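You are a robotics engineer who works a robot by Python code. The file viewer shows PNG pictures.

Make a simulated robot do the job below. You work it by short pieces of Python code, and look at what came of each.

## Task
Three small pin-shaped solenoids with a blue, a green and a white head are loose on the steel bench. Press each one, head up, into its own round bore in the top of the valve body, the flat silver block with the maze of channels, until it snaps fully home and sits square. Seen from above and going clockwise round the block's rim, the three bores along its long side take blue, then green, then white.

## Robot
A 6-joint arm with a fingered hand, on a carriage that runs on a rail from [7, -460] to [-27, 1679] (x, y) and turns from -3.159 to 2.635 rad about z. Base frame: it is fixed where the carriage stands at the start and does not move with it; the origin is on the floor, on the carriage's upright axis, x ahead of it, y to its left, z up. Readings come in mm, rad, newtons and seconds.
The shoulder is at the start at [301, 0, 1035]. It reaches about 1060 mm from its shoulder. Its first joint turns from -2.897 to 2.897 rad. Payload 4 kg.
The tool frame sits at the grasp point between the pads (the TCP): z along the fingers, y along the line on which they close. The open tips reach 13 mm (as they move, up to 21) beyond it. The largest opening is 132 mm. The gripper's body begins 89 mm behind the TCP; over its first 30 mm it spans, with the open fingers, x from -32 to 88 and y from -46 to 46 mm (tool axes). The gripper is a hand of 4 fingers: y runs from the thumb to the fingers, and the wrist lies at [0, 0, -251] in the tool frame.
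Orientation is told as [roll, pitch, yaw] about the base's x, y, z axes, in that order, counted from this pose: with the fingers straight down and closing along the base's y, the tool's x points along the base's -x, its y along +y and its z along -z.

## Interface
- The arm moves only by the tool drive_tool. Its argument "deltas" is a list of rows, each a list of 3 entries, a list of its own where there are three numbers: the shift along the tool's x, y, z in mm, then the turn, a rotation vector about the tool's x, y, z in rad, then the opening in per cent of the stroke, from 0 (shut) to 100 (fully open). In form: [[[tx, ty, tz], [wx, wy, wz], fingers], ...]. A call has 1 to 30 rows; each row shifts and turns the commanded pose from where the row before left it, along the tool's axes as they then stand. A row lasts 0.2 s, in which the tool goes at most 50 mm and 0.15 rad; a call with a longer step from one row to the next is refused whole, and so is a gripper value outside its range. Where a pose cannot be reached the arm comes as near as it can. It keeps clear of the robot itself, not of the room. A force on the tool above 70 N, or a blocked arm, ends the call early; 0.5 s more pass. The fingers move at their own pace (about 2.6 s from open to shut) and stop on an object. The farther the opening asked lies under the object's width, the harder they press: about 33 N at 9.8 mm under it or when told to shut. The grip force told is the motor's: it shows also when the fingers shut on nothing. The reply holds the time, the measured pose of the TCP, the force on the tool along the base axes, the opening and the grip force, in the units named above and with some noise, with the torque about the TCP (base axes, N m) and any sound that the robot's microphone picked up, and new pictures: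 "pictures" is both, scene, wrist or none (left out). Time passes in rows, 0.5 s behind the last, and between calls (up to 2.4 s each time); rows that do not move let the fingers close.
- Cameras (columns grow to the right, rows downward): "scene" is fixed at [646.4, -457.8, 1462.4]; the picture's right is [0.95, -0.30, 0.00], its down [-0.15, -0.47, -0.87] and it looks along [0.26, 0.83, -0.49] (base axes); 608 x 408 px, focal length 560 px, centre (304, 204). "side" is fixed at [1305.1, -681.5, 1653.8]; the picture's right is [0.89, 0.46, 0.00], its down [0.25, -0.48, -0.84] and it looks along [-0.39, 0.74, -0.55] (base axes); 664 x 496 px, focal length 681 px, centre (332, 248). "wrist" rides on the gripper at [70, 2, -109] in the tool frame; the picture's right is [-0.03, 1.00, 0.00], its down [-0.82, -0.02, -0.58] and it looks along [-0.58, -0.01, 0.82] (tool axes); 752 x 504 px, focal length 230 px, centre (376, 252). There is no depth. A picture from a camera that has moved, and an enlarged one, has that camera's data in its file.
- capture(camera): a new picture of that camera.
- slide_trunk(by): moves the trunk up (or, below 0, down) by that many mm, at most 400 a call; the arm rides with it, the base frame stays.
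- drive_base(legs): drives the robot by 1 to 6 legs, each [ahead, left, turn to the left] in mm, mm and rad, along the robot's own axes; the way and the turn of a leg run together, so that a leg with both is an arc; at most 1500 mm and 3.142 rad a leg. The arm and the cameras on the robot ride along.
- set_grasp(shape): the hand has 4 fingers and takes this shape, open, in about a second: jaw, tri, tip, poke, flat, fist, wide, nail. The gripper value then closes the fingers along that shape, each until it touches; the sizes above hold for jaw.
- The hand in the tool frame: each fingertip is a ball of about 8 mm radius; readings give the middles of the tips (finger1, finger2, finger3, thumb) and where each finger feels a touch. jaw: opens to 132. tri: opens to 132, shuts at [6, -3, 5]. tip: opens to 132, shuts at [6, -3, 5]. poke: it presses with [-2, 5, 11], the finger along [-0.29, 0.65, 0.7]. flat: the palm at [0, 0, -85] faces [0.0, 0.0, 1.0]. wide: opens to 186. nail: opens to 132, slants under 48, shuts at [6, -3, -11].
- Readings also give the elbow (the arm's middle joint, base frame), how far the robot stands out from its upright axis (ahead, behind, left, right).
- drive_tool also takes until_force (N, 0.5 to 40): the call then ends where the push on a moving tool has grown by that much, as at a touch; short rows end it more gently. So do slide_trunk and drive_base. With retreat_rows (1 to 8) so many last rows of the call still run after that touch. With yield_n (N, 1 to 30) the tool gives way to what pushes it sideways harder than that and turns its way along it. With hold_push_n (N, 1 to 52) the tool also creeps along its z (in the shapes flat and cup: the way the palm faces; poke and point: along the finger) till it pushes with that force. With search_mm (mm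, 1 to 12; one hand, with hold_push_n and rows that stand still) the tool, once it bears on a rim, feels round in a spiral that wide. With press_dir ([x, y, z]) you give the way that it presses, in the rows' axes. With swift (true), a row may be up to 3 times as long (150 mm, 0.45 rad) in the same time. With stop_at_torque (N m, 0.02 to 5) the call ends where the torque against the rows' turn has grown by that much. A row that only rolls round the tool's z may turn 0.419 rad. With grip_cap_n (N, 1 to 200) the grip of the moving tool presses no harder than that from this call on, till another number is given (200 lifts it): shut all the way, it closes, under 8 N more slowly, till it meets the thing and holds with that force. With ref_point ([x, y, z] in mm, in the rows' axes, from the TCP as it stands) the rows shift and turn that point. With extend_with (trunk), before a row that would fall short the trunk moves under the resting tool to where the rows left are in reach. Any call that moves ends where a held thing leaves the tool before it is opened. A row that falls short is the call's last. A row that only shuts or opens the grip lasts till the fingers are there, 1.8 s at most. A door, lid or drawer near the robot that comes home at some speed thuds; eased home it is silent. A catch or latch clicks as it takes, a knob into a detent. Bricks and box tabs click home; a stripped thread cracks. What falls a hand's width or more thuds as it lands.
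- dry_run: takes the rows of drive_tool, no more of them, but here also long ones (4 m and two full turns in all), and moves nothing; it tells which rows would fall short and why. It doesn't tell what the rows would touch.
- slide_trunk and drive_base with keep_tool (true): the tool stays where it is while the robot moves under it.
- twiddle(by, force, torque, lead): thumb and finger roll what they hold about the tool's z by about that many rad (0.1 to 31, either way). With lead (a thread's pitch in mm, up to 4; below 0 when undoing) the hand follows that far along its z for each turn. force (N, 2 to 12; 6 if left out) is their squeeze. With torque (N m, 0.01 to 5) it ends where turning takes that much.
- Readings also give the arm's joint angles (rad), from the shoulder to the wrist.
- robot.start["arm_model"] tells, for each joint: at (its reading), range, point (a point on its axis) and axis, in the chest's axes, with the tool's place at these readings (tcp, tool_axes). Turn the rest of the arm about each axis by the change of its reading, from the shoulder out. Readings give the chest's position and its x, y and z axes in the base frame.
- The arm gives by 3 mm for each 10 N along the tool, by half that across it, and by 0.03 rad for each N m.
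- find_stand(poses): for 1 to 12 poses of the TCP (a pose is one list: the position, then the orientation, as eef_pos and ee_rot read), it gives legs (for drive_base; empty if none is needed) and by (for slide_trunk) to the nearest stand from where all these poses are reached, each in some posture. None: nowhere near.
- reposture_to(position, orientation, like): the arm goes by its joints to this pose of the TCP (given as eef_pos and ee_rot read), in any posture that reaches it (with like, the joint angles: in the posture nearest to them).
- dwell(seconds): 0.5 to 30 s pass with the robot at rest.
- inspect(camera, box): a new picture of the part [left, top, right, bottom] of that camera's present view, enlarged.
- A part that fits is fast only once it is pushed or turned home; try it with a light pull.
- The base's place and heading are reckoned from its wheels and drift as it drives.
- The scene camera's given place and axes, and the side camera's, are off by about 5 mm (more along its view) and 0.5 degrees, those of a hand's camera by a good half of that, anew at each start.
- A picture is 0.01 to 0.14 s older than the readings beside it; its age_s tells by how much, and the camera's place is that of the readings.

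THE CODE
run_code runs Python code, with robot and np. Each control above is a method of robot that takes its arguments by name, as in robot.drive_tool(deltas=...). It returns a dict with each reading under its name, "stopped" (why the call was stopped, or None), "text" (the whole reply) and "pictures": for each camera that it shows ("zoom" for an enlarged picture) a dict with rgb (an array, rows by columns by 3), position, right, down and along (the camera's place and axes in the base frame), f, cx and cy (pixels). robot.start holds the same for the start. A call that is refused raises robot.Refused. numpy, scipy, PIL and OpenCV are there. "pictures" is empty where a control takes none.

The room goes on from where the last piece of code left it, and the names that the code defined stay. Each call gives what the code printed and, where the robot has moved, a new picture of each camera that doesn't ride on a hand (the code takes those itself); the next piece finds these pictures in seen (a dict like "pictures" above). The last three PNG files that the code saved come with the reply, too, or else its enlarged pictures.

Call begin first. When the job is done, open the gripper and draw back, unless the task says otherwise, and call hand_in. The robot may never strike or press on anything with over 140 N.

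Request:
begin()

```text
The code runs in /workdir/runs/start0.
t: 0.0
eef_pos: [614.8, -31.8, 1078.3]
ee_rot: [-0.001, 0.0, 0.0]
ft_force: [-0.7, 0.2, 0.1]
ft_torque: [0.01, -0.05, 0.04]
grip_width: 131.9
finger_force: 0.0
shape: jaw
fingertips: [[18.8, 73.2, 5.3], [-17.9, 73.9, 4.9], [-17.8, -74.2, 4.4], [17.5, -73.2, 4.9]]
joint angles: [0.101, -0.188, 0.0, 2.215, 0.0, 1.115, -1.672]
elbow: [258.5, 7.6, 1460.0]
trunk travel left (down, up): [-350.0, 278.0]
robot x, y, heading: [0.6, 1.2, -0.0]
stands out: [663.0, 300.0, 1911.0, 692.0]
chest position: [300.4, 0.1, 1034.2]
chest axes: [[1.0, 0.0, 0.0], [0.0, 1.0, 0.0], [0.0, 0.0, 1.0]]
at 0 s; pictures: scene, side
```

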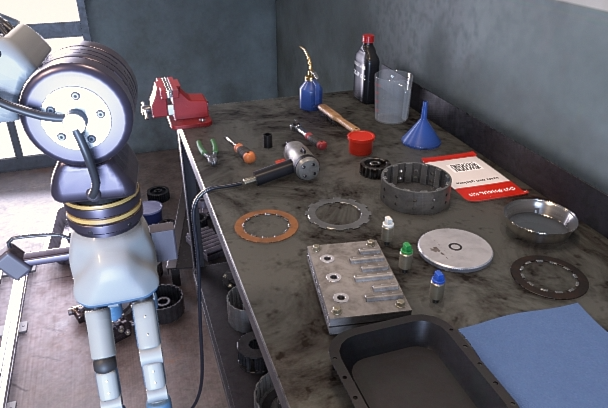

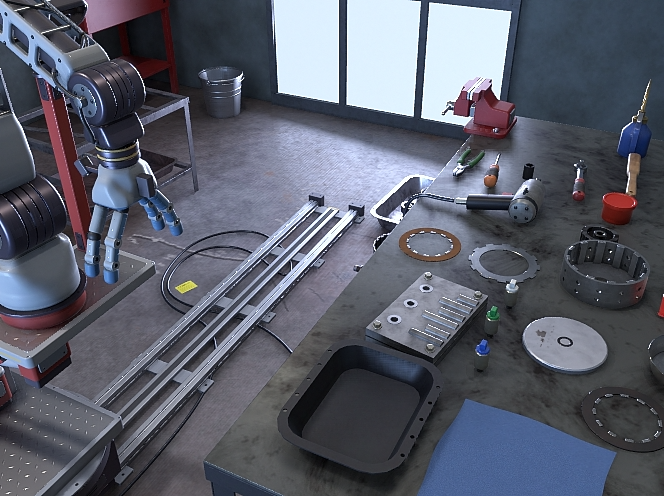

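```python
print(robot.start.keys())
print(robot.start["arm_model"])
from PIL import Image
r=robot.inspect(camera="scene", box=[290,200,470,340])
Image.fromarray(r["pictures"]["zoom"]["rgb"]).save("a.png")
print({k:v for k,v in r["pictures"]["zoom"].items() if k!="rgb"}, r["pictures"]["zoom"]["rgb"].shape)
z1=r["pictures"]["zoom"]
r=robot.inspect(camera="side", box=[355,255,535,390])
Image.fromarray(r["pictures"]["zoom"]["rgb"]).save("b.png")
z2=r["pictures"]["zoom"]
print({k:v for k,v in r["pictures"]["zoom"].items() if k!="rgb"}, r["pictures"]["zoom"]["rgb"].shape)
r=robot.capture(camera="wrist")
Image.fromarray(r["pictures"]["wrist"]["rgb"]).save("c.png")
print(r["text"])
```

```text
dict_keys(['stopped', 'text', 't', 'eef_pos', 'ee_rot', 'ft_force', 'ft_torque', 'grip_width', 'finger_force', 'shape', 'fingertips', 'joint angles', 'elbow', 'trunk travel left (down, up)', 'robot x, y, heading', 'stands out', 'chest position', 'chest axes', 'pictures', 'arm_model'])
{'at': [0.10105, -0.1878, 0.0, 2.21482, -0.00017, 1.11474, -1.67185], 'range': [[-2.86234, 2.86234], [-1.46608, 2.05949], [0.0, 0.0], [0.03491, 2.56563], [-2.86234, 2.86234], [-2.00713, 2.00713], [-3.00197, 3.00197]], 'point': [[0.0, 0.0, -162.5], [0.0, 0.0, 0.0], [-23.6, 2.4, 125.0], [-39.6, 4.0, 424.0], [85.4, -8.7, 407.0], [313.7, -31.8, 294.3], [313.7, -31.8, 224.3]], 'axis': [[0.0, 0.0, -1.0], [0.101, 0.9949, 0.0], [0.0, 0.0, 0.0], [0.101, 0.9949, 0.0], [0.8932, -0.0906, -0.4405], [0.1009, 0.9949, -0.0001], [-0.0001, -0.0001, -1.0]], 'slides': [False, False, False, False, False, False, False], 'tcp': [313.7, -31.9, 43.0], 'tool_axes': [[-1.0, 0.0, 0.0001], [0.0, 1.0, -0.0001], [-0.0001, -0.0001, -1.0]]}
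{'position': array([ 646.4, -457.8, 1462.4]), 'right': array([ 0.9549, -0.2969,  0.    ]), 'down': array([-0.1463, -0.4707, -0.8701]), 'along': array([ 0.2583,  0.8309, -0.4929]), 'f': 1633.4, 'cx': 82.5, 'cy': 11.7, 'age_s': 0.076} (408, 608, 3)
{'position': array([1305.1, -681.5, 1653.8]), 'right': array([0.887 , 0.4618, 0.    ]), 'down': array([ 0.2519, -0.4839, -0.8381]), 'along': array([-0.387 ,  0.7434, -0.5456]), 'f': 2503.4, 'cx': -83.2, 'cy': -25.7, 'age_s': 0.065} (496, 664, 3)
taken
at 0 s; pictures: a.png, b.png, c.png
```

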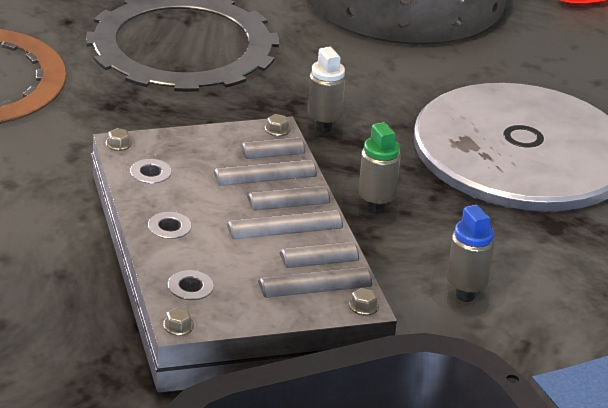

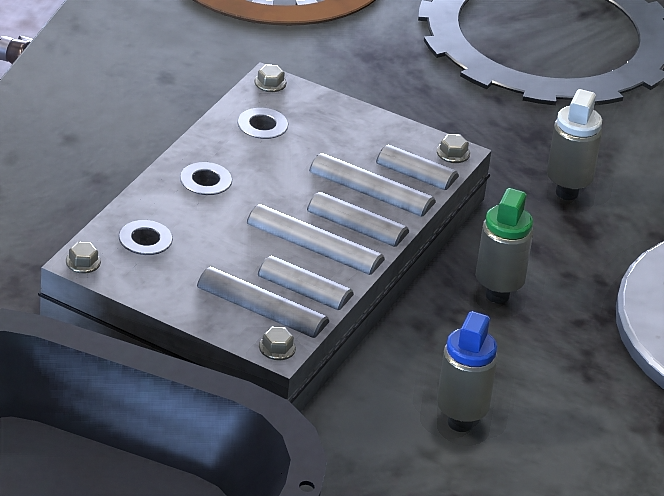

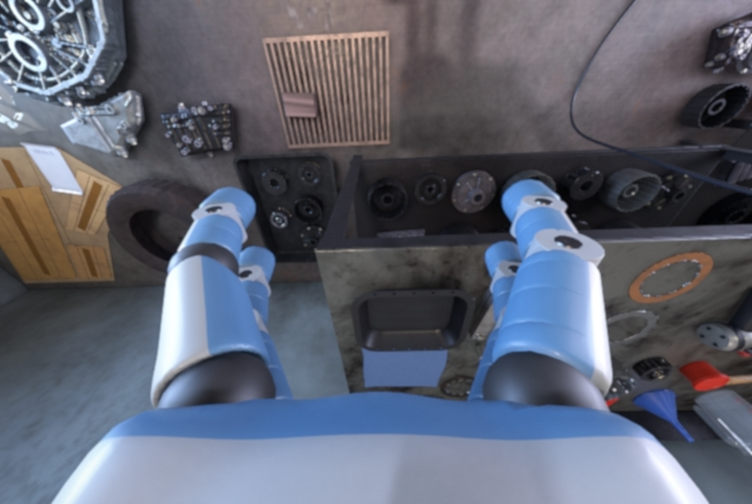

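```python
def ray(p,u,v):
    d=p["along"]+p["right"]*(u-p["cx"])/p["f"]+p["down"]*(v-p["cy"])/p["f"]
    return np.array(p["position"],float), d/np.linalg.norm(d)
def tri(obs):
    A=np.zeros((3,3));b=np.zeros(3);rs=[]
    for p,u,v in obs:
        o,d=ray(p,u,v);M=np.eye(3)-np.outer(d,d);A+=M;b+=M@o;rs.append((o,M))
    x=np.linalg.solve(A,b)
    return x,[round(float(np.linalg.norm(M@(x-o))),1) for o,M in rs]
def proj(p,x):
    d=np.array(x)-p["position"];z=d@p["along"]
    return np.array([p["cx"]+p["f"]*(d@p["right"])/z,p["cy"]+p["f"]*(d@p["down"])/z])
def onz(p,u,v,z):
    o,d=ray(p,u,v);return o+d*(z-o[2])/d[2]
np.set_printoptions(precision=2,suppress=True)
pts={"bore_far":((150,170),(262,122)),"bore_mid":((169,224),(206,177)),"bore_near":((190,284),(145,236)),
"w":((329,51),(585,95)),"g":((382,128),(514,195)),"b":((476,211),(477,318)),
"wb":((324,130),(567,194)),"gb":((376,208),(498,299)),"bb":((465,297),(460,425)),
"c1":((93,134),(260,63)),"c2":((291,116),(490,151)),"c3":((396,320),(290,378)),"c4":((156,347),(41,268))}
for k,(a,b) in pts.items():
    print(k,*tri([(z1,*a),(z2,*b)]))
r=robot.inspect(camera="scene", box=[370,205,470,310])
Image.fromarray(r["pictures"]["zoom"]["rgb"]).save("a.png")
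r=robot.inspect(camera="side", box=[450,270,550,380])
Image.fromarray(r["pictures"]["zoom"]["rgb"]).save("b.png")
```

```text
bore_far [959.03 395.8  827.69] [2.2, 2.2]
bore_mid [950.43 334.44 828.39] [2.1, 2.1]
bore_near [941.49 272.2  829.53] [1.9, 1.9]
w [1118.01  460.05  857.09] [2.9, 2.9]
g [1108.83  356.11  857.82] [2.6, 2.6]
b [1120.71  251.49  860.47] [2.6, 2.6]
wb [1118.17  457.65  790.51] [3.3, 3.3]
gb [1109.91  353.76  791.95] [1.6, 1.6]
bb [1121.07  249.98  793.29] [2.1, 2.1]
c1 [936.53 452.14 825.22] [2.1, 2.1]
c2 [1078.05  431.48  825.5 ] [1.9, 1.9]
c3 [1046.13  204.93  829.33] [1.9, 1.9]
c4 [903.44 226.47 827.42] [1.8, 1.8]
at 0 s; pictures: a.png, b.png
```

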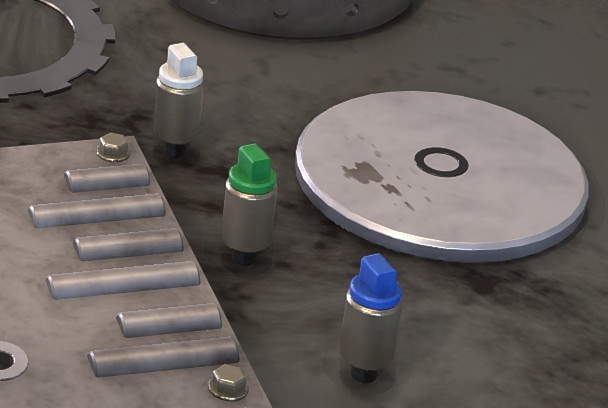

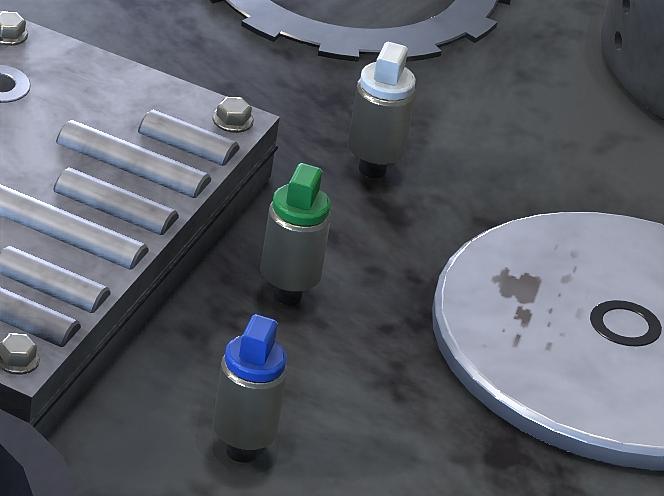

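```python
for pitch in [0,-0.1,0.1,-0.2,0.2]:
    try:
        r=robot.find_stand(poses=[[1120,251,835,0,pitch,0],[1118,460,835,0,pitch,0],[1120,251,900,0,pitch,0],[941,272,860,0,pitch,0]])
        print(pitch,r["text"])
    except Exception as e: print(pitch,e)
for p in [[1120,251,835,0,0,0],[1109,356,835,0,0,0],[1118,460,835,0,0,0]]:
    print(robot.find_stand(poses=[p])["text"])
Z=[0,0,0]
for sh in ["tri","tip","jaw"]:
    r=robot.set_grasp(shape=sh); print(sh,r["fingertips"],r["grip_width"])
    for g in [40,20,10]:
        r=robot.drive_tool(deltas=[[Z,Z,g]],pictures="wrist"); print(g,r["fingertips"],r["grip_width"])
        if g==20: Image.fromarray(r["pictures"]["wrist"]["rgb"]).save(f"{sh}.png")
```

```text
0 legs: None
by: None
-0.1 legs: None
by: None
0.1 legs: None
by: None
-0.2 legs: None
by: None
0.2 legs: None
by: None
legs: None
by: None
legs: None
by: None
legs: None
by: None
tri [[18.8, 73.2, 5.3], [-17.9, 73.9, 4.9], [-17.8, -74.2, 4.4], [17.5, -73.2, 4.9]] 131.9
40 [[17.6, 33.2, 4.8], [-18.7, 33.4, 4.9], [-17.6, -32.4, 5.4], [17.6, -34.0, 4.6]] 49.6
20 [[18.5, 21.1, 5.0], [-18.0, 21.0, 4.7], [-17.5, -21.6, 4.8], [17.3, -21.3, 5.7]] 25.5
10 [[18.1, 9.7, 3.4], [-17.8, 10.1, 4.2], [-18.1, -10.0, 4.1], [17.3, -10.8, 4.2]] 11.3
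tip [[17.8, 72.9, 6.2], [-18.2, 73.0, 6.1], [-18.5, -73.2, 6.1], [17.5, -73.1, 5.9]] 125.4
40 [[17.9, 33.7, 5.2], [-17.7, 34.0, 4.9], [-17.9, -34.1, 4.2], [17.8, -33.9, 5.1]] 52.1
20 [[18.6, 17.8, 3.5], [-18.2, 18.1, 3.6], [-18.0, -18.6, 3.6], [17.9, -20.4, 4.1]] 25.2
10 [[17.7, 9.6, 4.2], [-18.2, 10.0, 3.5], [-18.2, -10.3, 3.6], [18.0, -12.5, 4.0]] 12.6
jaw [[18.0, 72.8, 6.3], [-17.6, 73.8, 5.8], [-17.8, -73.1, 5.8], [18.4, -73.9, 4.8]] 124.7
40 [[18.0, 34.5, 5.5], [-18.0, 34.5, 4.6], [-18.3, -33.8, 5.7], [18.2, -34.7, 4.8]] 52.2
20 [[17.5, 17.0, 4.5], [-17.7, 17.0, 3.9], [-17.7, -16.8, 3.7], [18.1, -18.8, 4.0]] 24.8
10 [[17.9, 10.7, 4.5], [-18.1, 9.9, 4.6], [-17.8, -9.3, 3.7], [17.4, -13.3, 3.9]] 12.5
at 16 s; pictures: scene, side, tri.png, tip.png, jaw.png
```

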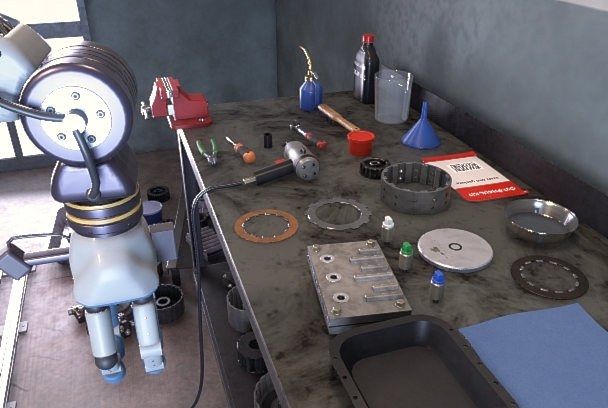

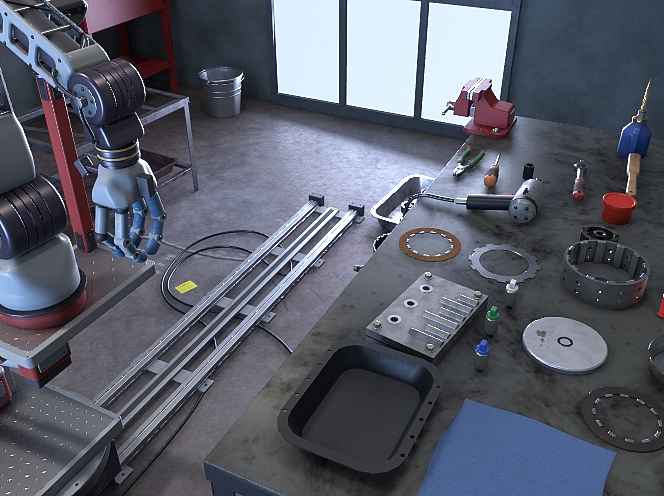

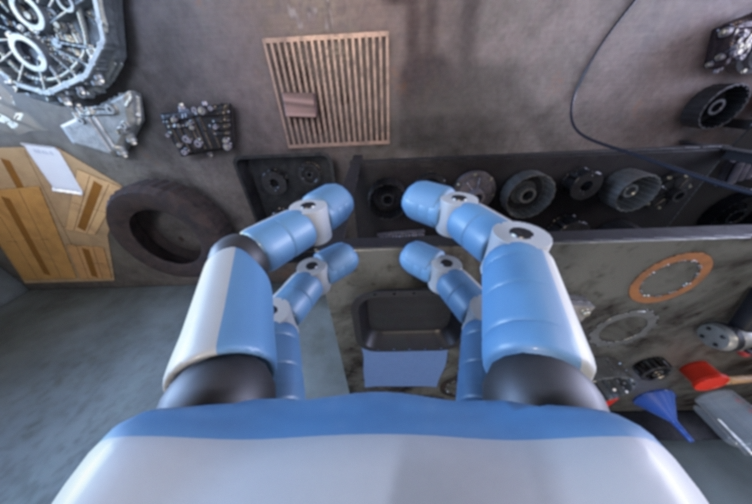

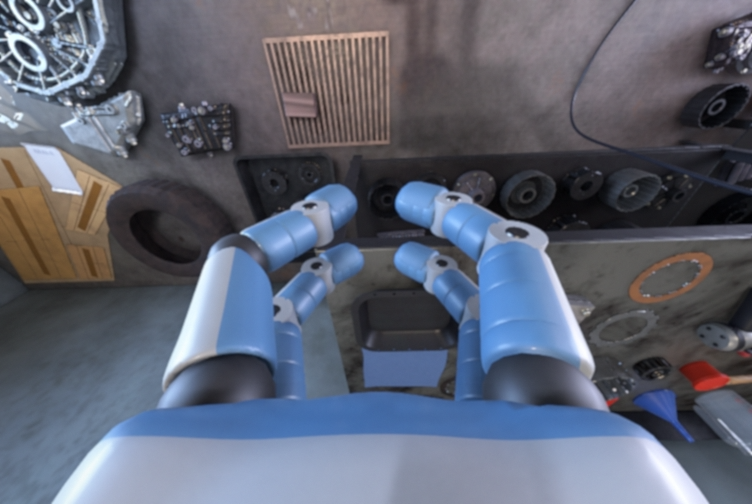

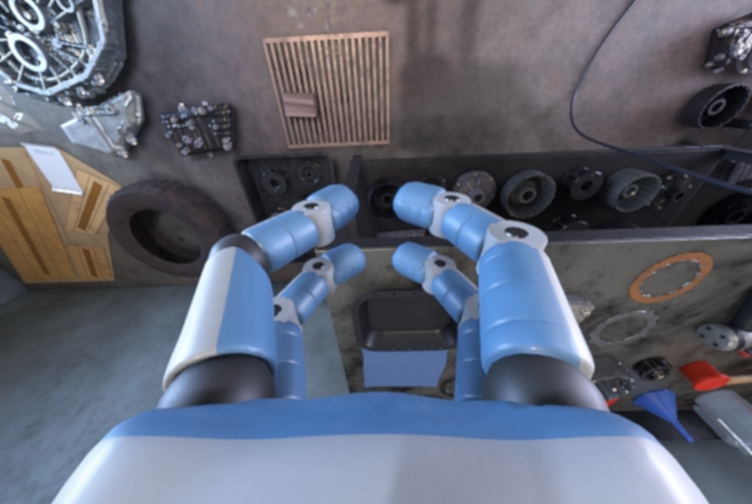

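```python
for p in [[1121,251,835],[1109,356,835],[1118,459,835]]:
  for pitch in [-0.1,-0.15,-0.2,-0.25,-0.3,-0.4,-0.5]:
    r=robot.find_stand(poses=[p+[0,pitch,0]])
    print(p,pitch,r["text"].replace("\n"," "))
print(robot.find_stand(poses=[[941,272,860,0,0,0],[959,396,860,0,0,0]])["text"])
from scipy.spatial.transform import Rotation as Rot
am=robot.start["arm_model"]
def fk(q):
    T=np.eye(4)
    for i in range(7):
        ax=np.array(am["axis"][i],float)
        if np.linalg.norm(ax)<0.5: continue
        ax/=np.linalg.norm(ax);pt=np.array(am["point"][i])
        R=Rot.from_rotvec(ax*(q[i]-am["at"][i])).as_matrix()
        M=np.eye(4);M[:3,:3]=R;M[:3,3]=pt-R@pt;T=T@M
    return T
for e in [0.035,0.1,0.2,0.3,0.4,0.5,0.6,0.7,0.8,1.0]:
    q=list(am["at"]);q[3]=e
    T=fk(q);w=T@np.r_[am["point"][5],1];print(e,np.linalg.norm(w[:3]))
```

```text
[1121, 251, 835] -0.1 legs: None by: None
[1121, 251, 835] -0.15 legs: None by: None
[1121, 251, 835] -0.2 legs: None by: None
[1121, 251, 835] -0.25 legs: [[-2.4, 150.0, 0.0]] by: -100.0
[1121, 251, 835] -0.3 legs: [[-2.4, 150.0, 0.0]] by: 0.0
[1121, 251, 835] -0.4 legs: [[-2.4, 150.0, 0.0]] by: 0.0
[1121, 251, 835] -0.5 legs: [[-2.4, 150.0, 0.0]] by: -100.0
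[1109, 356, 835] -0.1 legs: None by: None
[1109, 356, 835] -0.15 legs: None by: None
[1109, 356, 835] -0.2 legs: [[-4.6, 287.9, 0.0]] by: -100.0
[1109, 356, 835] -0.25 legs: [[-3.9, 240.6, 0.0]] by: 0.0
[1109, 356, 835] -0.3 legs: [[-3.9, 240.6, 0.0]] by: 0.0
[1109, 356, 835] -0.4 legs: [[-3.9, 240.6, 0.0]] by: 0.0
[1109, 356, 835] -0.5 legs: [[-3.9, 240.6, 0.0]] by: -100.0
[1118, 459, 835] -0.1 legs: None by: None
[1118, 459, 835] -0.15 legs: None by: None
[1118, 459, 835] -0.2 legs: None by: None
[1118, 459, 835] -0.25 legs: [[-5.9, 368.9, 0.0]] by: -100.0
[1118, 459, 835] -0.3 legs: [[-5.9, 368.9, 0.0]] by: 0.0
[1118, 459, 835] -0.4 legs: [[-5.9, 368.9, 0.0]] by: 0.0
[1118, 459, 835] -0.5 legs: [[-5.9, 368.9, 0.0]] by: -100.0
legs: [[-3.9, 240.6, 0.0]]
by: 0.0
0.035 801.1852145837323
0.1 802.9117940355999
0.2 803.9177315250249
0.3 802.9214047044057
0.4 799.9253304218536
0.5 794.9370779425332
0.6 787.9692522767957
0.7 779.0394665614888
0.8 768.1703037861528
1.0 740.7287277175285
at 16 s; pictures: scene, side
```

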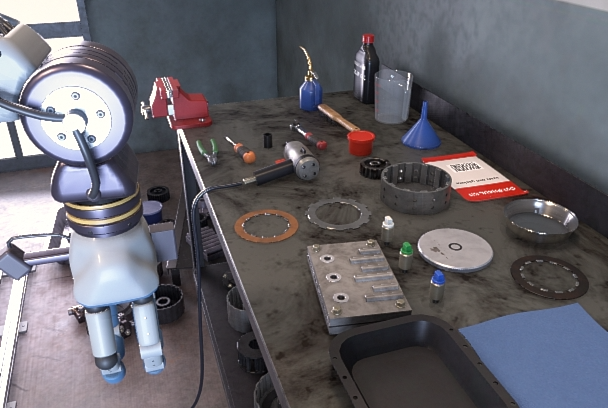

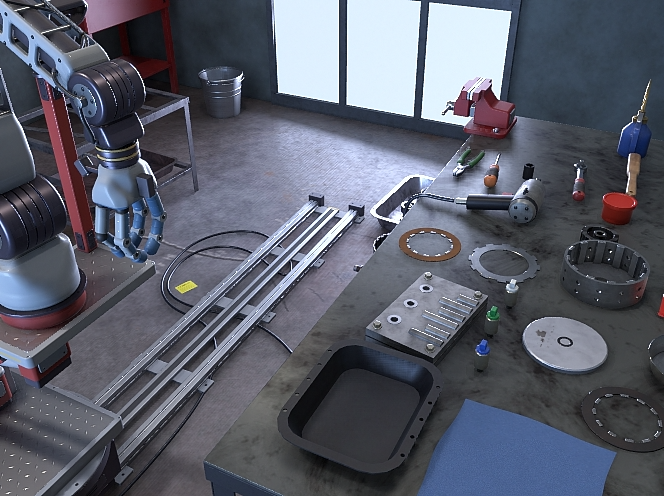

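```python
R0=np.diag([-1.,1,-1])
def RR(rpy): return Rot.from_euler("xyz",rpy).as_matrix()@R0
S={"r":None,"g":40}
def rd():
    r=robot.dwell(seconds=0.5);S["r"]=r;return r
def pose(r=None):
    r=r or S["r"];return np.array(r["eef_pos"],float),RR(r["ee_rot"])
def rows_to(p0,Ra,p1,Rb,g,step=25,astep=0.08,nmin=1):
    rv=Rot.from_matrix(Ra.T@Rb).as_rotvec()
    n=int(max(nmin,np.ceil(np.linalg.norm(p1-p0)/step),np.ceil(np.linalg.norm(rv)/astep)))
    rows=[];R=Ra.copy()
    for i in range(n):
        rows.append([(R.T@((p1-p0)/n)).tolist(),(rv/n).tolist(),g]);R=R@Rot.from_rotvec(rv/n).as_matrix()
    return rows
def brief(r):
    print("t",r["t"],"pos",r["eef_pos"],"rot",r["ee_rot"],"F",r["ft_force"],"T",r["ft_torque"],"w",r["grip_width"],"ff",r["finger_force"],"stop",r["stopped"])
def goto(p,rpy,g=None,step=25,astep=0.08,quiet=False,**kw):
    if g is not None:S["g"]=g
    p0,Ra=pose()
    rows=rows_to(p0,Ra,np.array(p,float),RR(rpy),S["g"],step,astep)
    while rows:
        r=robot.drive_tool(deltas=rows[:30],**kw);rows=rows[30:];S["r"]=r
        if r["stopped"]:break
    if not quiet:brief(r)
    return r
def save(p,n): Image.fromarray(p["rgb"]).save(n)
def zoom(cam,box,n=None):
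    p=robot.inspect(camera=cam,box=[int(round(b)) for b in box])["pictures"]["zoom"]
    if n:save(p,n)
    return p
def cap(cam,n=None):
    p=robot.capture(camera=cam)["pictures"][cam]
    if n:save(p,n)
    return p
r=robot.drive_tool(deltas=[[Z,Z,40]])
r=robot.drive_base(legs=[[-5.6,354,0]]);print(r["text"]);S["r"]=r
```

```text
t: 19.9
eef_pos: [609.0, 325.5, 1077.6]
ee_rot: [0.0, 0.001, 0.007]
ft_force: [0.0, -1.0, -0.5]
ft_torque: [0.0, 0.02, 0.01]
grip_width: 52.2
finger_force: 0.0
shape: jaw
fingertips: [[18.6, 34.2, 4.1], [-18.5, 33.8, 4.5], [-18.0, -34.4, 5.2], [18.2, -34.3, 4.9]]
joint angles: [0.101, -0.188, 0.0, 2.215, 0.0, 1.115, -1.672]
elbow: [254.4, 362.7, 1458.8]
trunk travel left (down, up): [-350.0, 278.0]
robot x, y, heading: [-5.4, 356.7, 0.002]
stands out: [663.0, 300.0, 1557.0, 1046.0]
chest position: [295.8, 354.4, 1034.3]
chest axes: [[1.0, 0.0043, -0.0001], [-0.0043, 1.0, 0.0], [0.0001, 0.0, 1.0]]
at 20 s; pictures: scene, side
```

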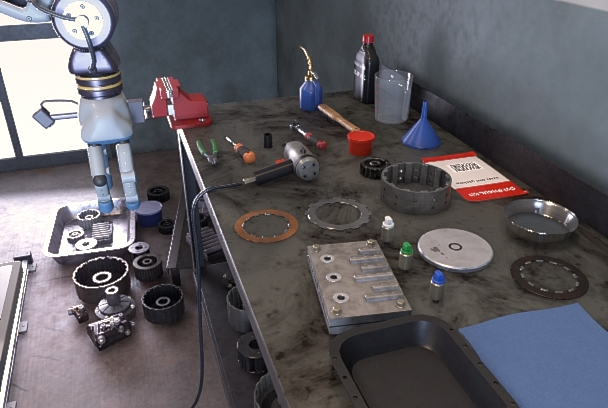

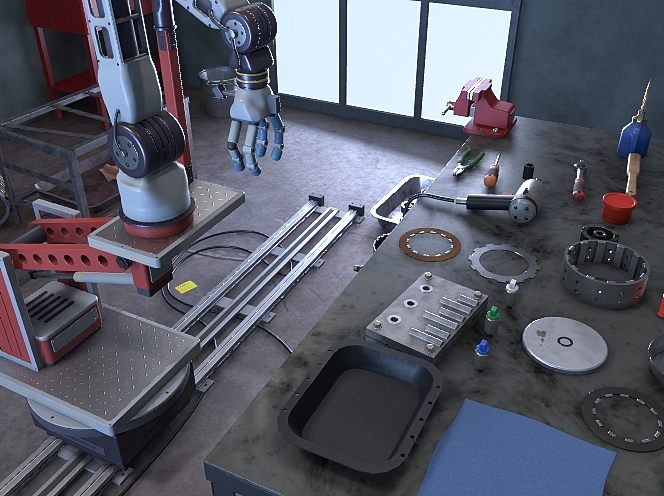

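```python
goto([800,335,1000],[0,0,0],100,step=35)
goto([960,335,900],[0,0,0],100)
r=rd();brief(r);print(r["chest position"],r["joint angles"])
w1=cap("wrist","a.png");print({k:v for k,v in w1.items() if k!="rgb"})
```

```text
t 21.7 pos [800.1, 334.8, 999.1] rot [-0.005, -0.004, -0.004] F [-0.1, 0.2, -0.6] T [-0.02, 0.03, 0.0] w 132.0 ff 0.1 stop None
t 23.8 pos [960.5, 334.6, 899.0] rot [0.005, 0.006, 0.005] F [-0.3, 0.1, 0.4] T [0.01, -0.01, 0.02] w 132.0 ff 0.1 stop None
t 24.3 pos [960.3, 334.6, 899.2] rot [0.005, 0.004, 0.005] F [0.5, -0.2, -0.9] T [0.01, 0.0, -0.01] w 132.0 ff 0.1 stop None
[295.0, 356.9, 1034.8] [0.038, 0.77, 0.0, 1.347, 0.005, 1.028, -1.613]
{'position': array([ 890.4,  334.6, 1008. ]), 'right': array([0.02, 1.  , 0.01]), 'down': array([ 0.82, -0.02,  0.57]), 'along': array([ 0.57, -0.01, -0.82]), 'f': 229.9, 'cx': 376.0, 'cy': 252.0, 'age_s': 0.022}
at 24 s; pictures: scene, side, a.png
```

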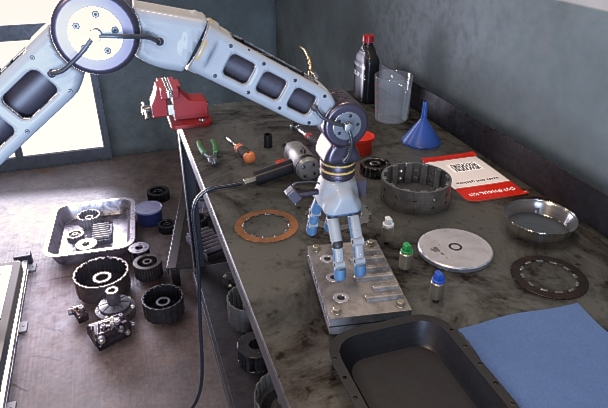

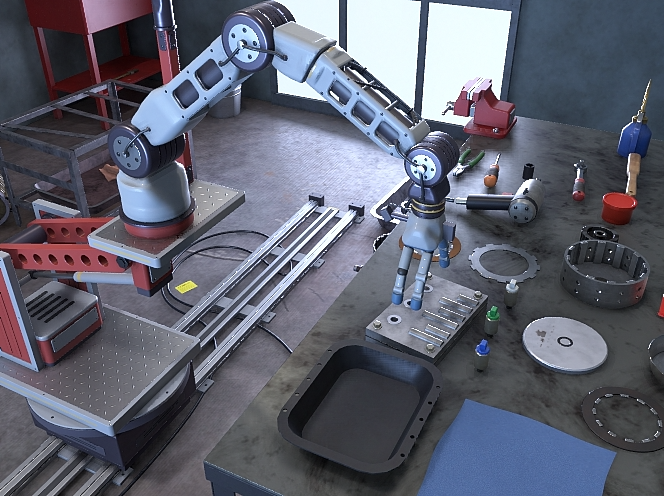

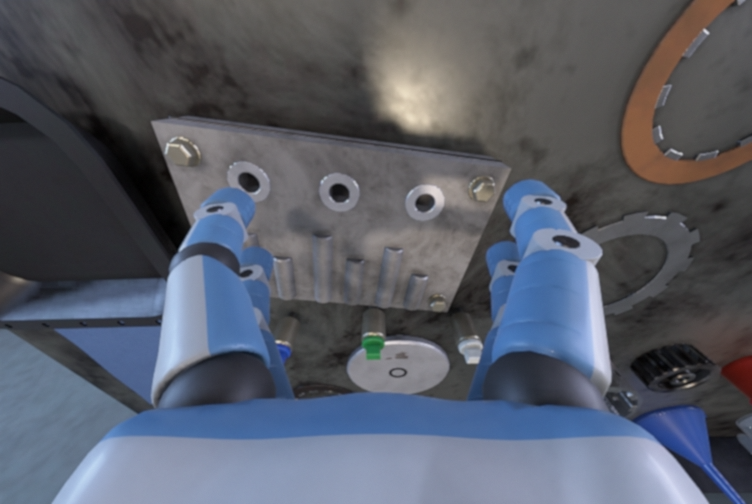

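```python
np.set_printoptions(precision=3,suppress=True)
za=zoom("wrist",[210,110,470,284],"a.png");print({k:v for k,v in za.items() if k!="rgb"})
zb=zoom("wrist",[260,250,500,411],"b.png")
B0=[np.array([941.5,272.2,828.5]),np.array([950.4,334.4,828.5]),np.array([959,395.8,828.5])]
for b in B0: print(proj(za,b))
```

```text
{'position': array([ 890.4,  334.6, 1008. ]), 'right': array([0.021, 1.   , 0.006]), 'down': array([ 0.818, -0.02 ,  0.575]), 'along': array([ 0.575, -0.007, -0.818]), 'f': 664.9, 'cx': 480.1, 'cy': 411.1, 'age_s': 0.022}
[245.425 184.679]
[480.125 212.642]
[700.345 238.224]
at 24 s; pictures: a.png, b.png
```

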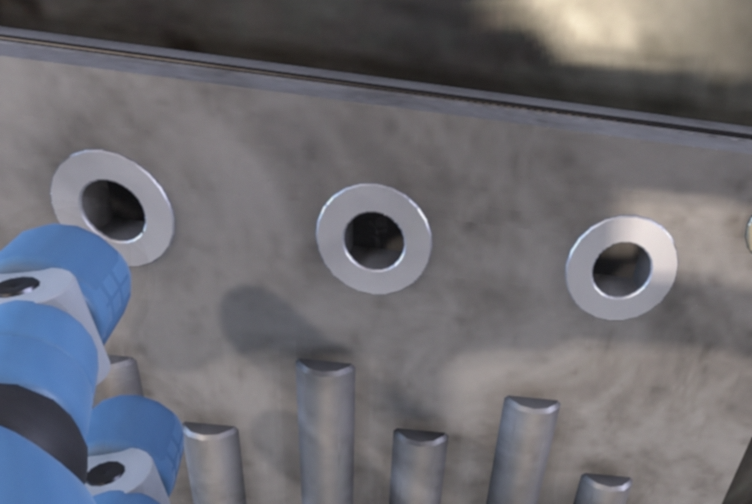

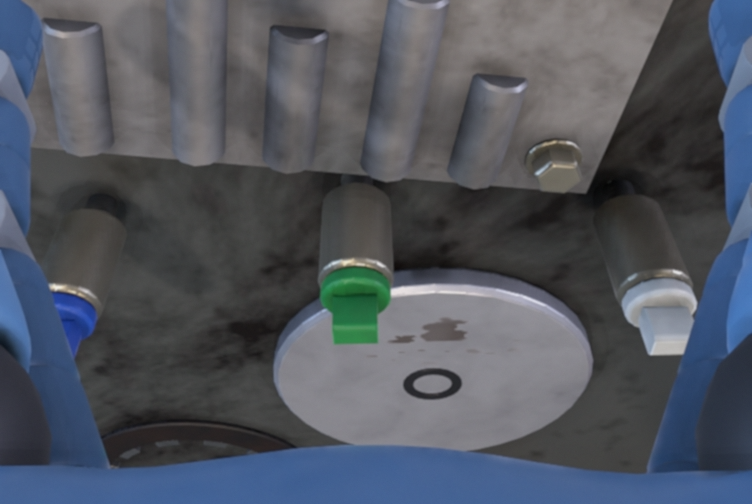

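```python
import cv2
from scipy.optimize import least_squares
from scipy.ndimage import map_coordinates, gaussian_filter
views=[]
def grab(box=None):
    r=rd();p=cap("wrist");return r,p
goto([960,335,925],[0,0,0],100)
r,p=grab();views.append((r,p,zoom("wrist",[200,60,500,261],"a.png")))
goto([1010,300,935],[0,0,0],100)
r,p=grab();views.append((r,p,zoom("wrist",[220,20,560,248],"b.png")))
goto([920,300,925],[0,0,0],100)
r,p=grab();views.append((r,p,zoom("wrist",[240,120,540,321],"c.png")))
```

```text
t 25.3 pos [960.8, 336.2, 926.4] rot [0.0, -0.006, -0.005] F [0.4, 0.2, -0.6] T [-0.04, 0.03, 0.05] w 132.0 ff 0.1 stop None
t 26.7 pos [1007.8, 301.6, 938.0] rot [-0.002, 0.004, 0.006] F [-1.1, -0.1, -0.9] T [0.0, 0.0, -0.02] w 132.0 ff 0.0 stop None
t 28.6 pos [920.7, 299.6, 922.8] rot [0.004, -0.004, -0.002] F [-0.3, -0.2, 0.3] T [-0.03, -0.02, 0.01] w 132.0 ff 0.1 stop None
at 29 s; pictures: scene, side, a.png, b.png, c.png
```

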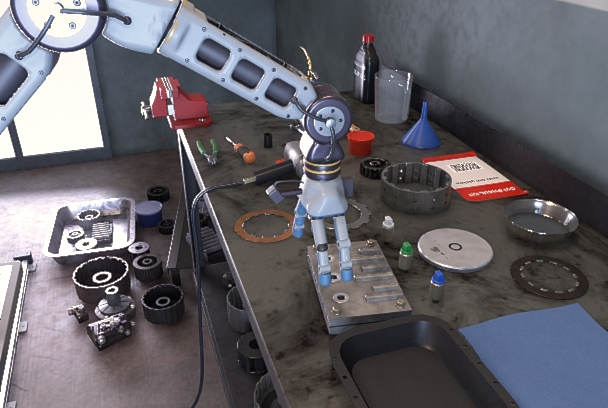

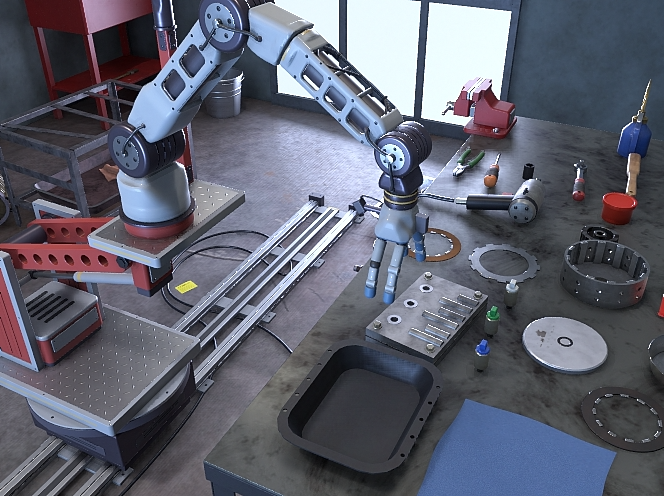

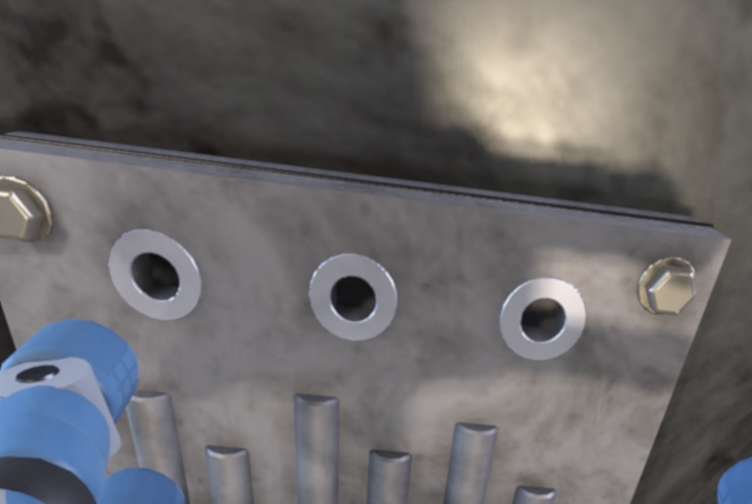

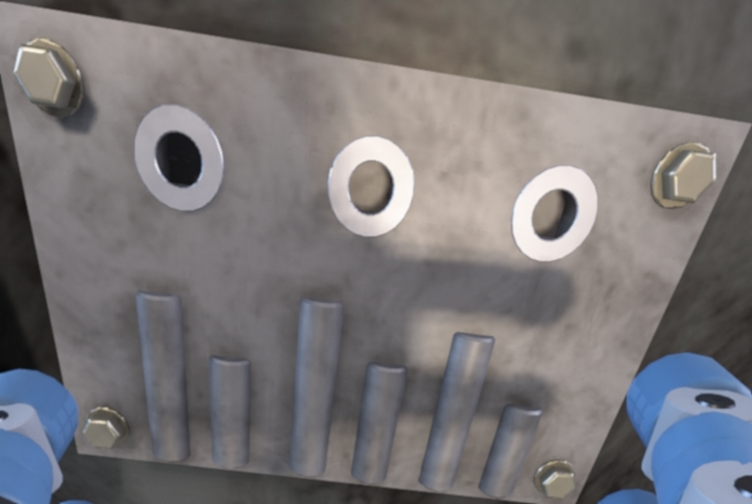

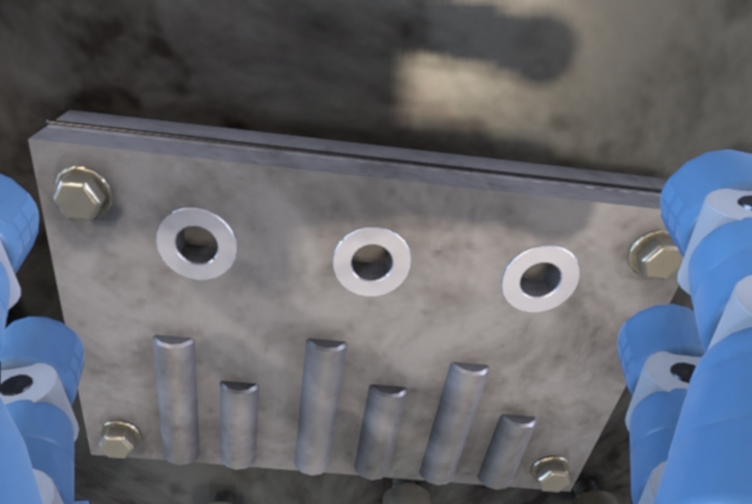

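```python
obs=[[(za,113,209),(views[0][2],155,276),(views[1][2],179,158),(views[2][2],196,244)],
[(za,374,240),(views[0][2],353,298),(views[1][2],371,187),(views[2][2],371,262)],
[(za,622,269),(views[0][2],543,319),(views[1][2],555,214),(views[2][2],541,279)]]
B=[]
for o in obs:
    x,res=tri(o);B.append(x);print(x,res)
def fit_ring(p,c,dbg=False):
    # outer edge of the bright ring, on the plane z=c[2]
    im=gaussian_filter(p["rgb"].astype(float).mean(2),0.8)
    c=np.array(c,float)
    out={}
    for name,(r0,r1,sg) in {"out":(10.5,17,-1),"in":(4,10,1)}.items():
      cc=c.copy()
      for it in range(3):
        rs=np.arange(r0,r1,0.05);P=[]
        for a in np.linspace(0,2*np.pi,72,endpoint=False):
            X=cc+np.c_[rs*np.cos(a),rs*np.sin(a),0*rs]
            d=X-p["position"];z=d@p["along"]
            u=p["cx"]+p["f"]*(d@p["right"])/z;v=p["cy"]+p["f"]*(d@p["down"])/z
            s=map_coordinates(im,[v-0.5,u-0.5],order=1,mode="nearest")
            g=gaussian_filter(np.gradient(s)*sg,3);P.append(X[np.argmax(g)][:2])
        P=np.array(P)
        f=least_squares(lambda q:np.linalg.norm(P-q[:2],axis=1)-q[2],[cc[0],cc[1],(r0+r1)/2],loss="cauchy",f_scale=0.15)
        cc[:2]=f.x[:2]
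      out[name]=(cc.copy(),f.x[2],np.median(np.abs(f.fun)))
    return out
for v in [za]+[v[2] for v in views]:
    for b in B:
        o=fit_ring(v,b);print(o["out"],o["in"])
    print()
```

```text
[938.446 250.881 856.319] [0.4, 0.7, 0.5, 0.3]
[947.008 309.766 856.471] [0.5, 0.6, 0.5, 0.5]
[955.357 368.938 856.978] [0.5, 0.5, 0.5, 0.8]
(array([938.766, 250.334, 856.319]), np.float64(13.401684090123315), np.float64(0.10213986669078068)) (array([938.84 , 250.332, 856.319]), np.float64(6.94255056648318), np.float64(0.06171974180253015))
(array([947.291, 309.309, 856.471]), np.float64(13.516553306805184), np.float64(0.06590820757514226)) (array([947.351, 309.3  , 856.471]), np.float64(6.982106655450007), np.float64(0.02874078962608806))
(array([955.728, 368.332, 856.978]), np.float64(13.457537970148103), np.float64(0.0975369628034759)) (array([955.678, 368.429, 856.978]), np.float64(7.013105018900022), np.float64(0.03692185771803391))

(array([938.441, 251.736, 856.319]), np.float64(13.356279104609898), np.float64(0.0899614589721267)) (array([938.485, 251.75 , 856.319]), np.float64(6.874299119737176), np.float64(0.07240650922598846))
(array([946.854, 310.383, 856.471]), np.float64(13.439792812154003), np.float64(0.061788167046270104)) (array([946.95 , 310.374, 856.471]), np.float64(6.871793966950559), np.float64(0.026765020794714545))
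(array([955.332, 368.958, 856.978]), np.float64(13.35901507139551), np.float64(0.13587037084854536)) (array([955.24 , 369.112, 856.978]), np.float64(6.917960899170453), np.float64(0.03564119977074931))

(array([939.086, 250.256, 856.319]), np.float64(13.315367859520132), np.float64(0.0652748917200876)) (array([939.   , 250.217, 856.319]), np.float64(6.981808954470949), np.float64(0.0696172250500493))
(array([947.624, 309.324, 856.471]), np.float64(13.298239470688545), np.float64(0.04981475406642932)) (array([947.436, 309.289, 856.471]), np.float64(7.1888821933110485), np.float64(0.05875940014181724))
(array([956.137, 368.508, 856.978]), np.float64(13.262458131605058), np.float64(0.03903067993269538)) (array([955.98 , 368.36 , 856.978]), np.float64(7.133103720847229), np.float64(0.066595963821106))

(array([939.033, 251.355, 856.319]), np.float64(13.510837617319115), np.float64(0.09545813015572335)) (array([939.001, 251.356, 856.319]), np.float64(6.992670227743911), np.float64(0.05577194263818175))
(array([947.609, 310.542, 856.471]), np.float64(13.496483945704817), np.float64(0.10204482598569342)) (array([947.55 , 310.501, 856.471]), np.float64(7.0011981215591765), np.float64(0.05313389577227756))
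(array([956.042, 369.847, 856.978]), np.float64(13.494314808043454), np.float64(0.09931888951779833)) (array([955.974, 369.67 , 856.978]), np.float64(6.952395513872473), np.float64(0.05534380169657771))
at 29 s; pictures: none, as the robot has not moved
```

```python
def avgpose(n=4):
    P=[];E=[]
    for i in range(n):
        r=rd();P.append(r["eef_pos"]);E.append(r["ee_rot"])
    P=np.array(P);E=np.array(E)
    S["r"]=dict(r,eef_pos=P.mean(0).round(2).tolist(),ee_rot=E.mean(0).round(4).tolist())
    S["sd"]=(P.std(0),E.std(0))
    return P.mean(0),RR(E.mean(0))
# nominal camera in tool frame
Cs=[];Ax=[]
for r,p,z in views:
    P,R=pose(r);Cs.append(R.T@(p["position"]-P));Ax.append(R.T@np.c_[p["right"],p["down"],p["along"]])
print(np.array(Cs));print(np.array(Ax))
C0=np.mean(Cs,0);A0=Rot.from_matrix(np.array(Ax)).mean().as_matrix()
cal=[]
def boxaround(p,X,mm,minw=126):
    uv=np.array([proj(p,x) for x in X]);d=np.mean([(np.array(x)-p["position"])@p["along"] for x in X])
    m=mm*p["f"]/d
    lo=uv.min(0)-m;hi=uv.max(0)+m
    H,W=p["rgb"].shape[:2]
    c=(lo+hi)/2;w=max(hi[0]-lo[0],(hi[1]-lo[1])*W/H,minw);w=min(w,W);h=w*H/W
    l=np.clip(c[0]-w/2,0,W-w);t=np.clip(c[1]-h/2,0,H-h)
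    return [l,t,l+w,t+h]
def calview(name=None):
    P,R=avgpose();p=cap("wrist");z=zoom("wrist",boxaround(p,B,22),name)
    cal.append((P,R,z));print(S["sd"])
goto([950,310,935],[0,0,0],100);calview()
goto([960,315,935],[0,0,1.0],100);calview("a.png")
goto([960,305,935],[0,0,-1.0],100);calview("b.png")
goto([950,310,935],[0,0,-1.9],100);calview("c.png")
```

```text
[[  69.881    2.063 -107.376]
 [  68.913    0.479 -108.365]
 [  69.286    2.398 -109.33 ]]
[[[-0.025 -0.816 -0.578]
  [ 1.    -0.021 -0.013]
  [-0.002 -0.578  0.816]]

 [[-0.026 -0.816 -0.577]
  [ 1.    -0.021 -0.016]
  [ 0.    -0.577  0.817]]

 [[-0.027 -0.816 -0.577]
  [ 1.    -0.022 -0.015]
  [-0.    -0.577  0.817]]]
t 29.8 pos [949.4, 310.0, 937.5] rot [-0.005, 0.001, -0.003] F [0.2, -0.2, 0.9] T [-0.01, 0.02, 0.01] w 132.0 ff 0.0 stop None
(array([0.05, 0.  , 0.05]), array([0.   , 0.001, 0.   ]))
t 34.9 pos [961.2, 313.9, 933.3] rot [0.004, -0.002, 1.002] F [0.0, -0.6, 0.2] T [0.01, -0.02, -0.01] w 132.0 ff 0.2 stop None
(array([0., 0., 0.]), array([0., 0., 0.]))
t 42.4 pos [961.0, 304.3, 934.0] rot [0.0, 0.004, -1.004] F [0.8, -0.8, 0.2] T [0.05, 0.0, -0.01] w 132.0 ff 0.1 stop None
(array([0., 0., 0.]), array([0.   , 0.   , 0.002]))
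t 47.2 pos [949.6, 309.5, 935.3] rot [-0.003, -0.004, -1.901] F [0.8, 0.0, -1.6] T [0.0, 0.01, 0.04] w 132.0 ff 0.0 stop None
(array([0.043, 0.   , 0.   ]), array([0., 0., 0.]))
at 49 s; pictures: scene, side, a.png, b.png, c.png
```

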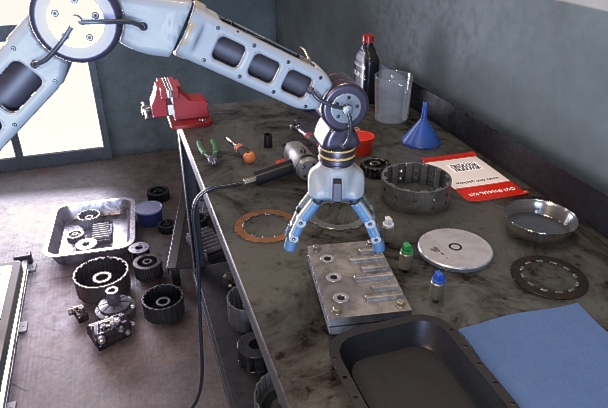

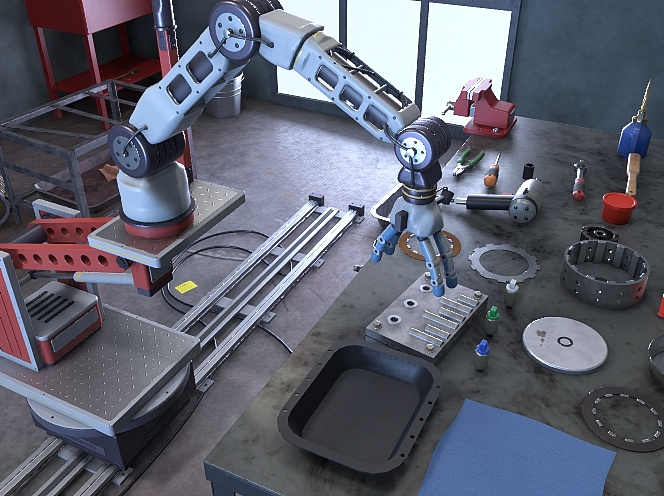

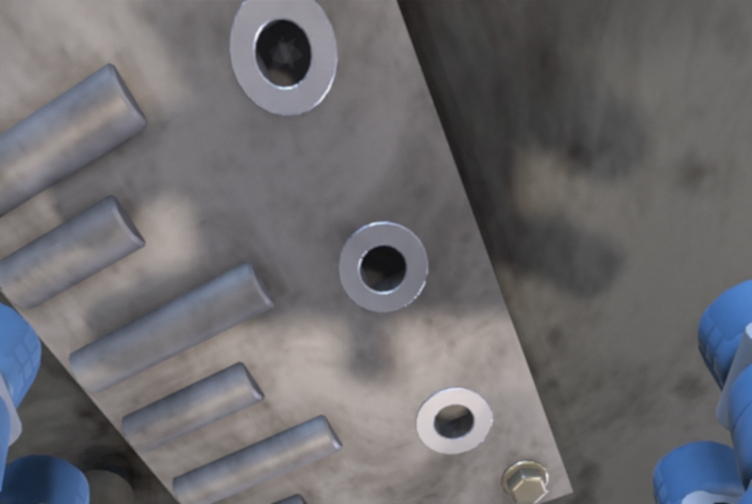

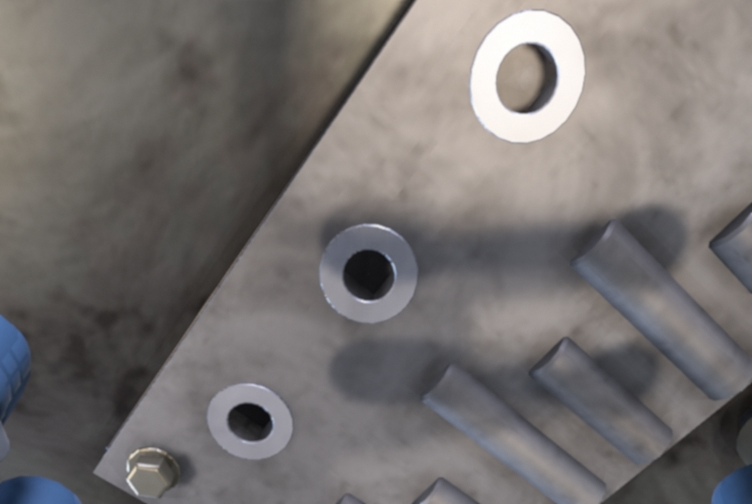

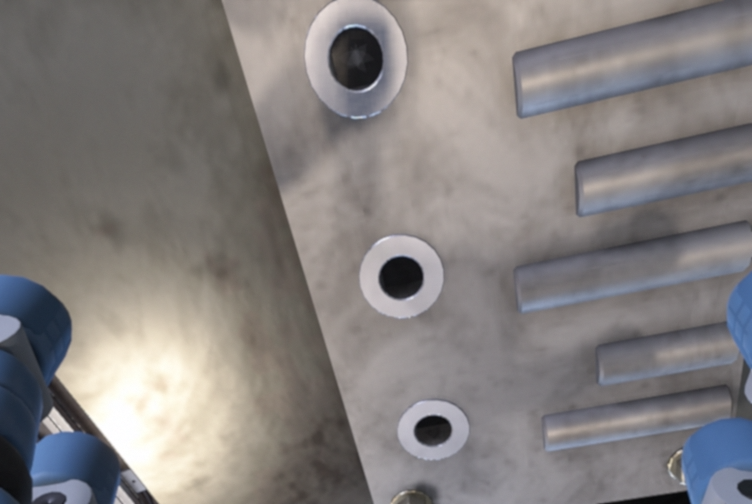

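```python
allv=[(pose(r)[0],pose(r)[1],z) for r,p,z in views]+cal
for P,R,z in allv: print(R.T@(z["position"]-P), Rot.from_matrix((R@A0).T@np.c_[z["right"],z["down"],z["along"]]).as_rotvec())
OB=[]
for i,(P,R,z) in enumerate(allv):
    for j,b in enumerate(B):
        o=fit_ring(z,b)
        print(i,j,o["out"][0],round(o["out"][1],2),round(o["out"][2],2),o["in"][0],round(o["in"][1],2),round(o["in"][2],2))
        if o["out"][2]<0.2: OB.append((i,j,proj(z,o["out"][0])))
```

```text
[  69.881    2.063 -107.376] [-0.001  0.002 -0.   ]
[  68.913    0.479 -108.365] [ 0.    -0.001 -0.   ]
[  69.286    2.398 -109.33 ] [ 0.    -0.001  0.001]
[  69.1      0.844 -109.79 ] [ 0.    -0.001  0.002]
[  71.928    2.298 -108.138] [ 0.    -0.002 -0.001]
[  70.828    1.006 -108.389] [ 0.001 -0.     0.002]
[  69.443    1.066 -108.69 ] [ 0.     0.    -0.001]
0 0 [938.441 251.736 856.319] 13.36 0.09 [938.485 251.75  856.319] 6.87 0.07
0 1 [946.854 310.383 856.471] 13.44 0.06 [946.95  310.374 856.471] 6.87 0.03
0 2 [955.332 368.958 856.978] 13.36 0.14 [955.24  369.112 856.978] 6.92 0.04
1 0 [939.086 250.256 856.319] 13.32 0.07 [939.    250.217 856.319] 6.98 0.07
1 1 [947.624 309.324 856.471] 13.3 0.05 [947.436 309.289 856.471] 7.19 0.06
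1 2 [956.137 368.508 856.978] 13.26 0.04 [955.98  368.36  856.978] 7.13 0.07
2 0 [939.033 251.355 856.319] 13.51 0.1 [939.001 251.356 856.319] 6.99 0.06
2 1 [947.609 310.542 856.471] 13.5 0.1 [947.55  310.501 856.471] 7.0 0.05
2 2 [956.042 369.847 856.978] 13.49 0.1 [955.974 369.67  856.978] 6.95 0.06
3 0 [939.531 250.06  856.319] 13.55 0.06 [939.577 250.065 856.319] 7.06 0.04
3 1 [948.196 309.566 856.471] 13.62 0.06 [948.302 309.556 856.471] 7.05 0.04
3 2 [956.872 369.028 856.978] 13.53 0.12 [956.87  369.048 856.978] 7.05 0.03
4 0 [937.834 246.552 856.319] 13.46 0.08 [937.938 246.51  856.319] 6.98 0.03
4 1 [946.299 305.628 856.471] 13.56 0.09 [946.413 305.719 856.471] 6.89 0.16
4 2 [954.899 364.659 856.978] 13.33 0.08 [954.916 364.375 856.978] 6.98 0.05
5 0 [941.182 253.129 856.319] 13.35 0.09 [941.148 253.247 856.319] 6.89 0.09
5 1 [949.675 312.214 856.471] 13.5 0.05 [949.772 312.113 856.471] 6.94 0.06
5 2 [958.413 371.13  856.978] 13.21 0.04 [958.219 371.061 856.978] 7.19 0.07
6 0 [944.095 250.36  856.319] 13.28 0.05 [943.983 250.507 856.319] 6.96 0.06
6 1 [952.585 309.719 856.471] 13.27 0.07 [952.508 309.788 856.471] 7.0 0.06
6 2 [953.218 370.184 856.978] 13.67 1.6 [956.822 370.992 856.978] 6.97 1.26
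at 49 s; pictures: none, as the robot has not moved
```

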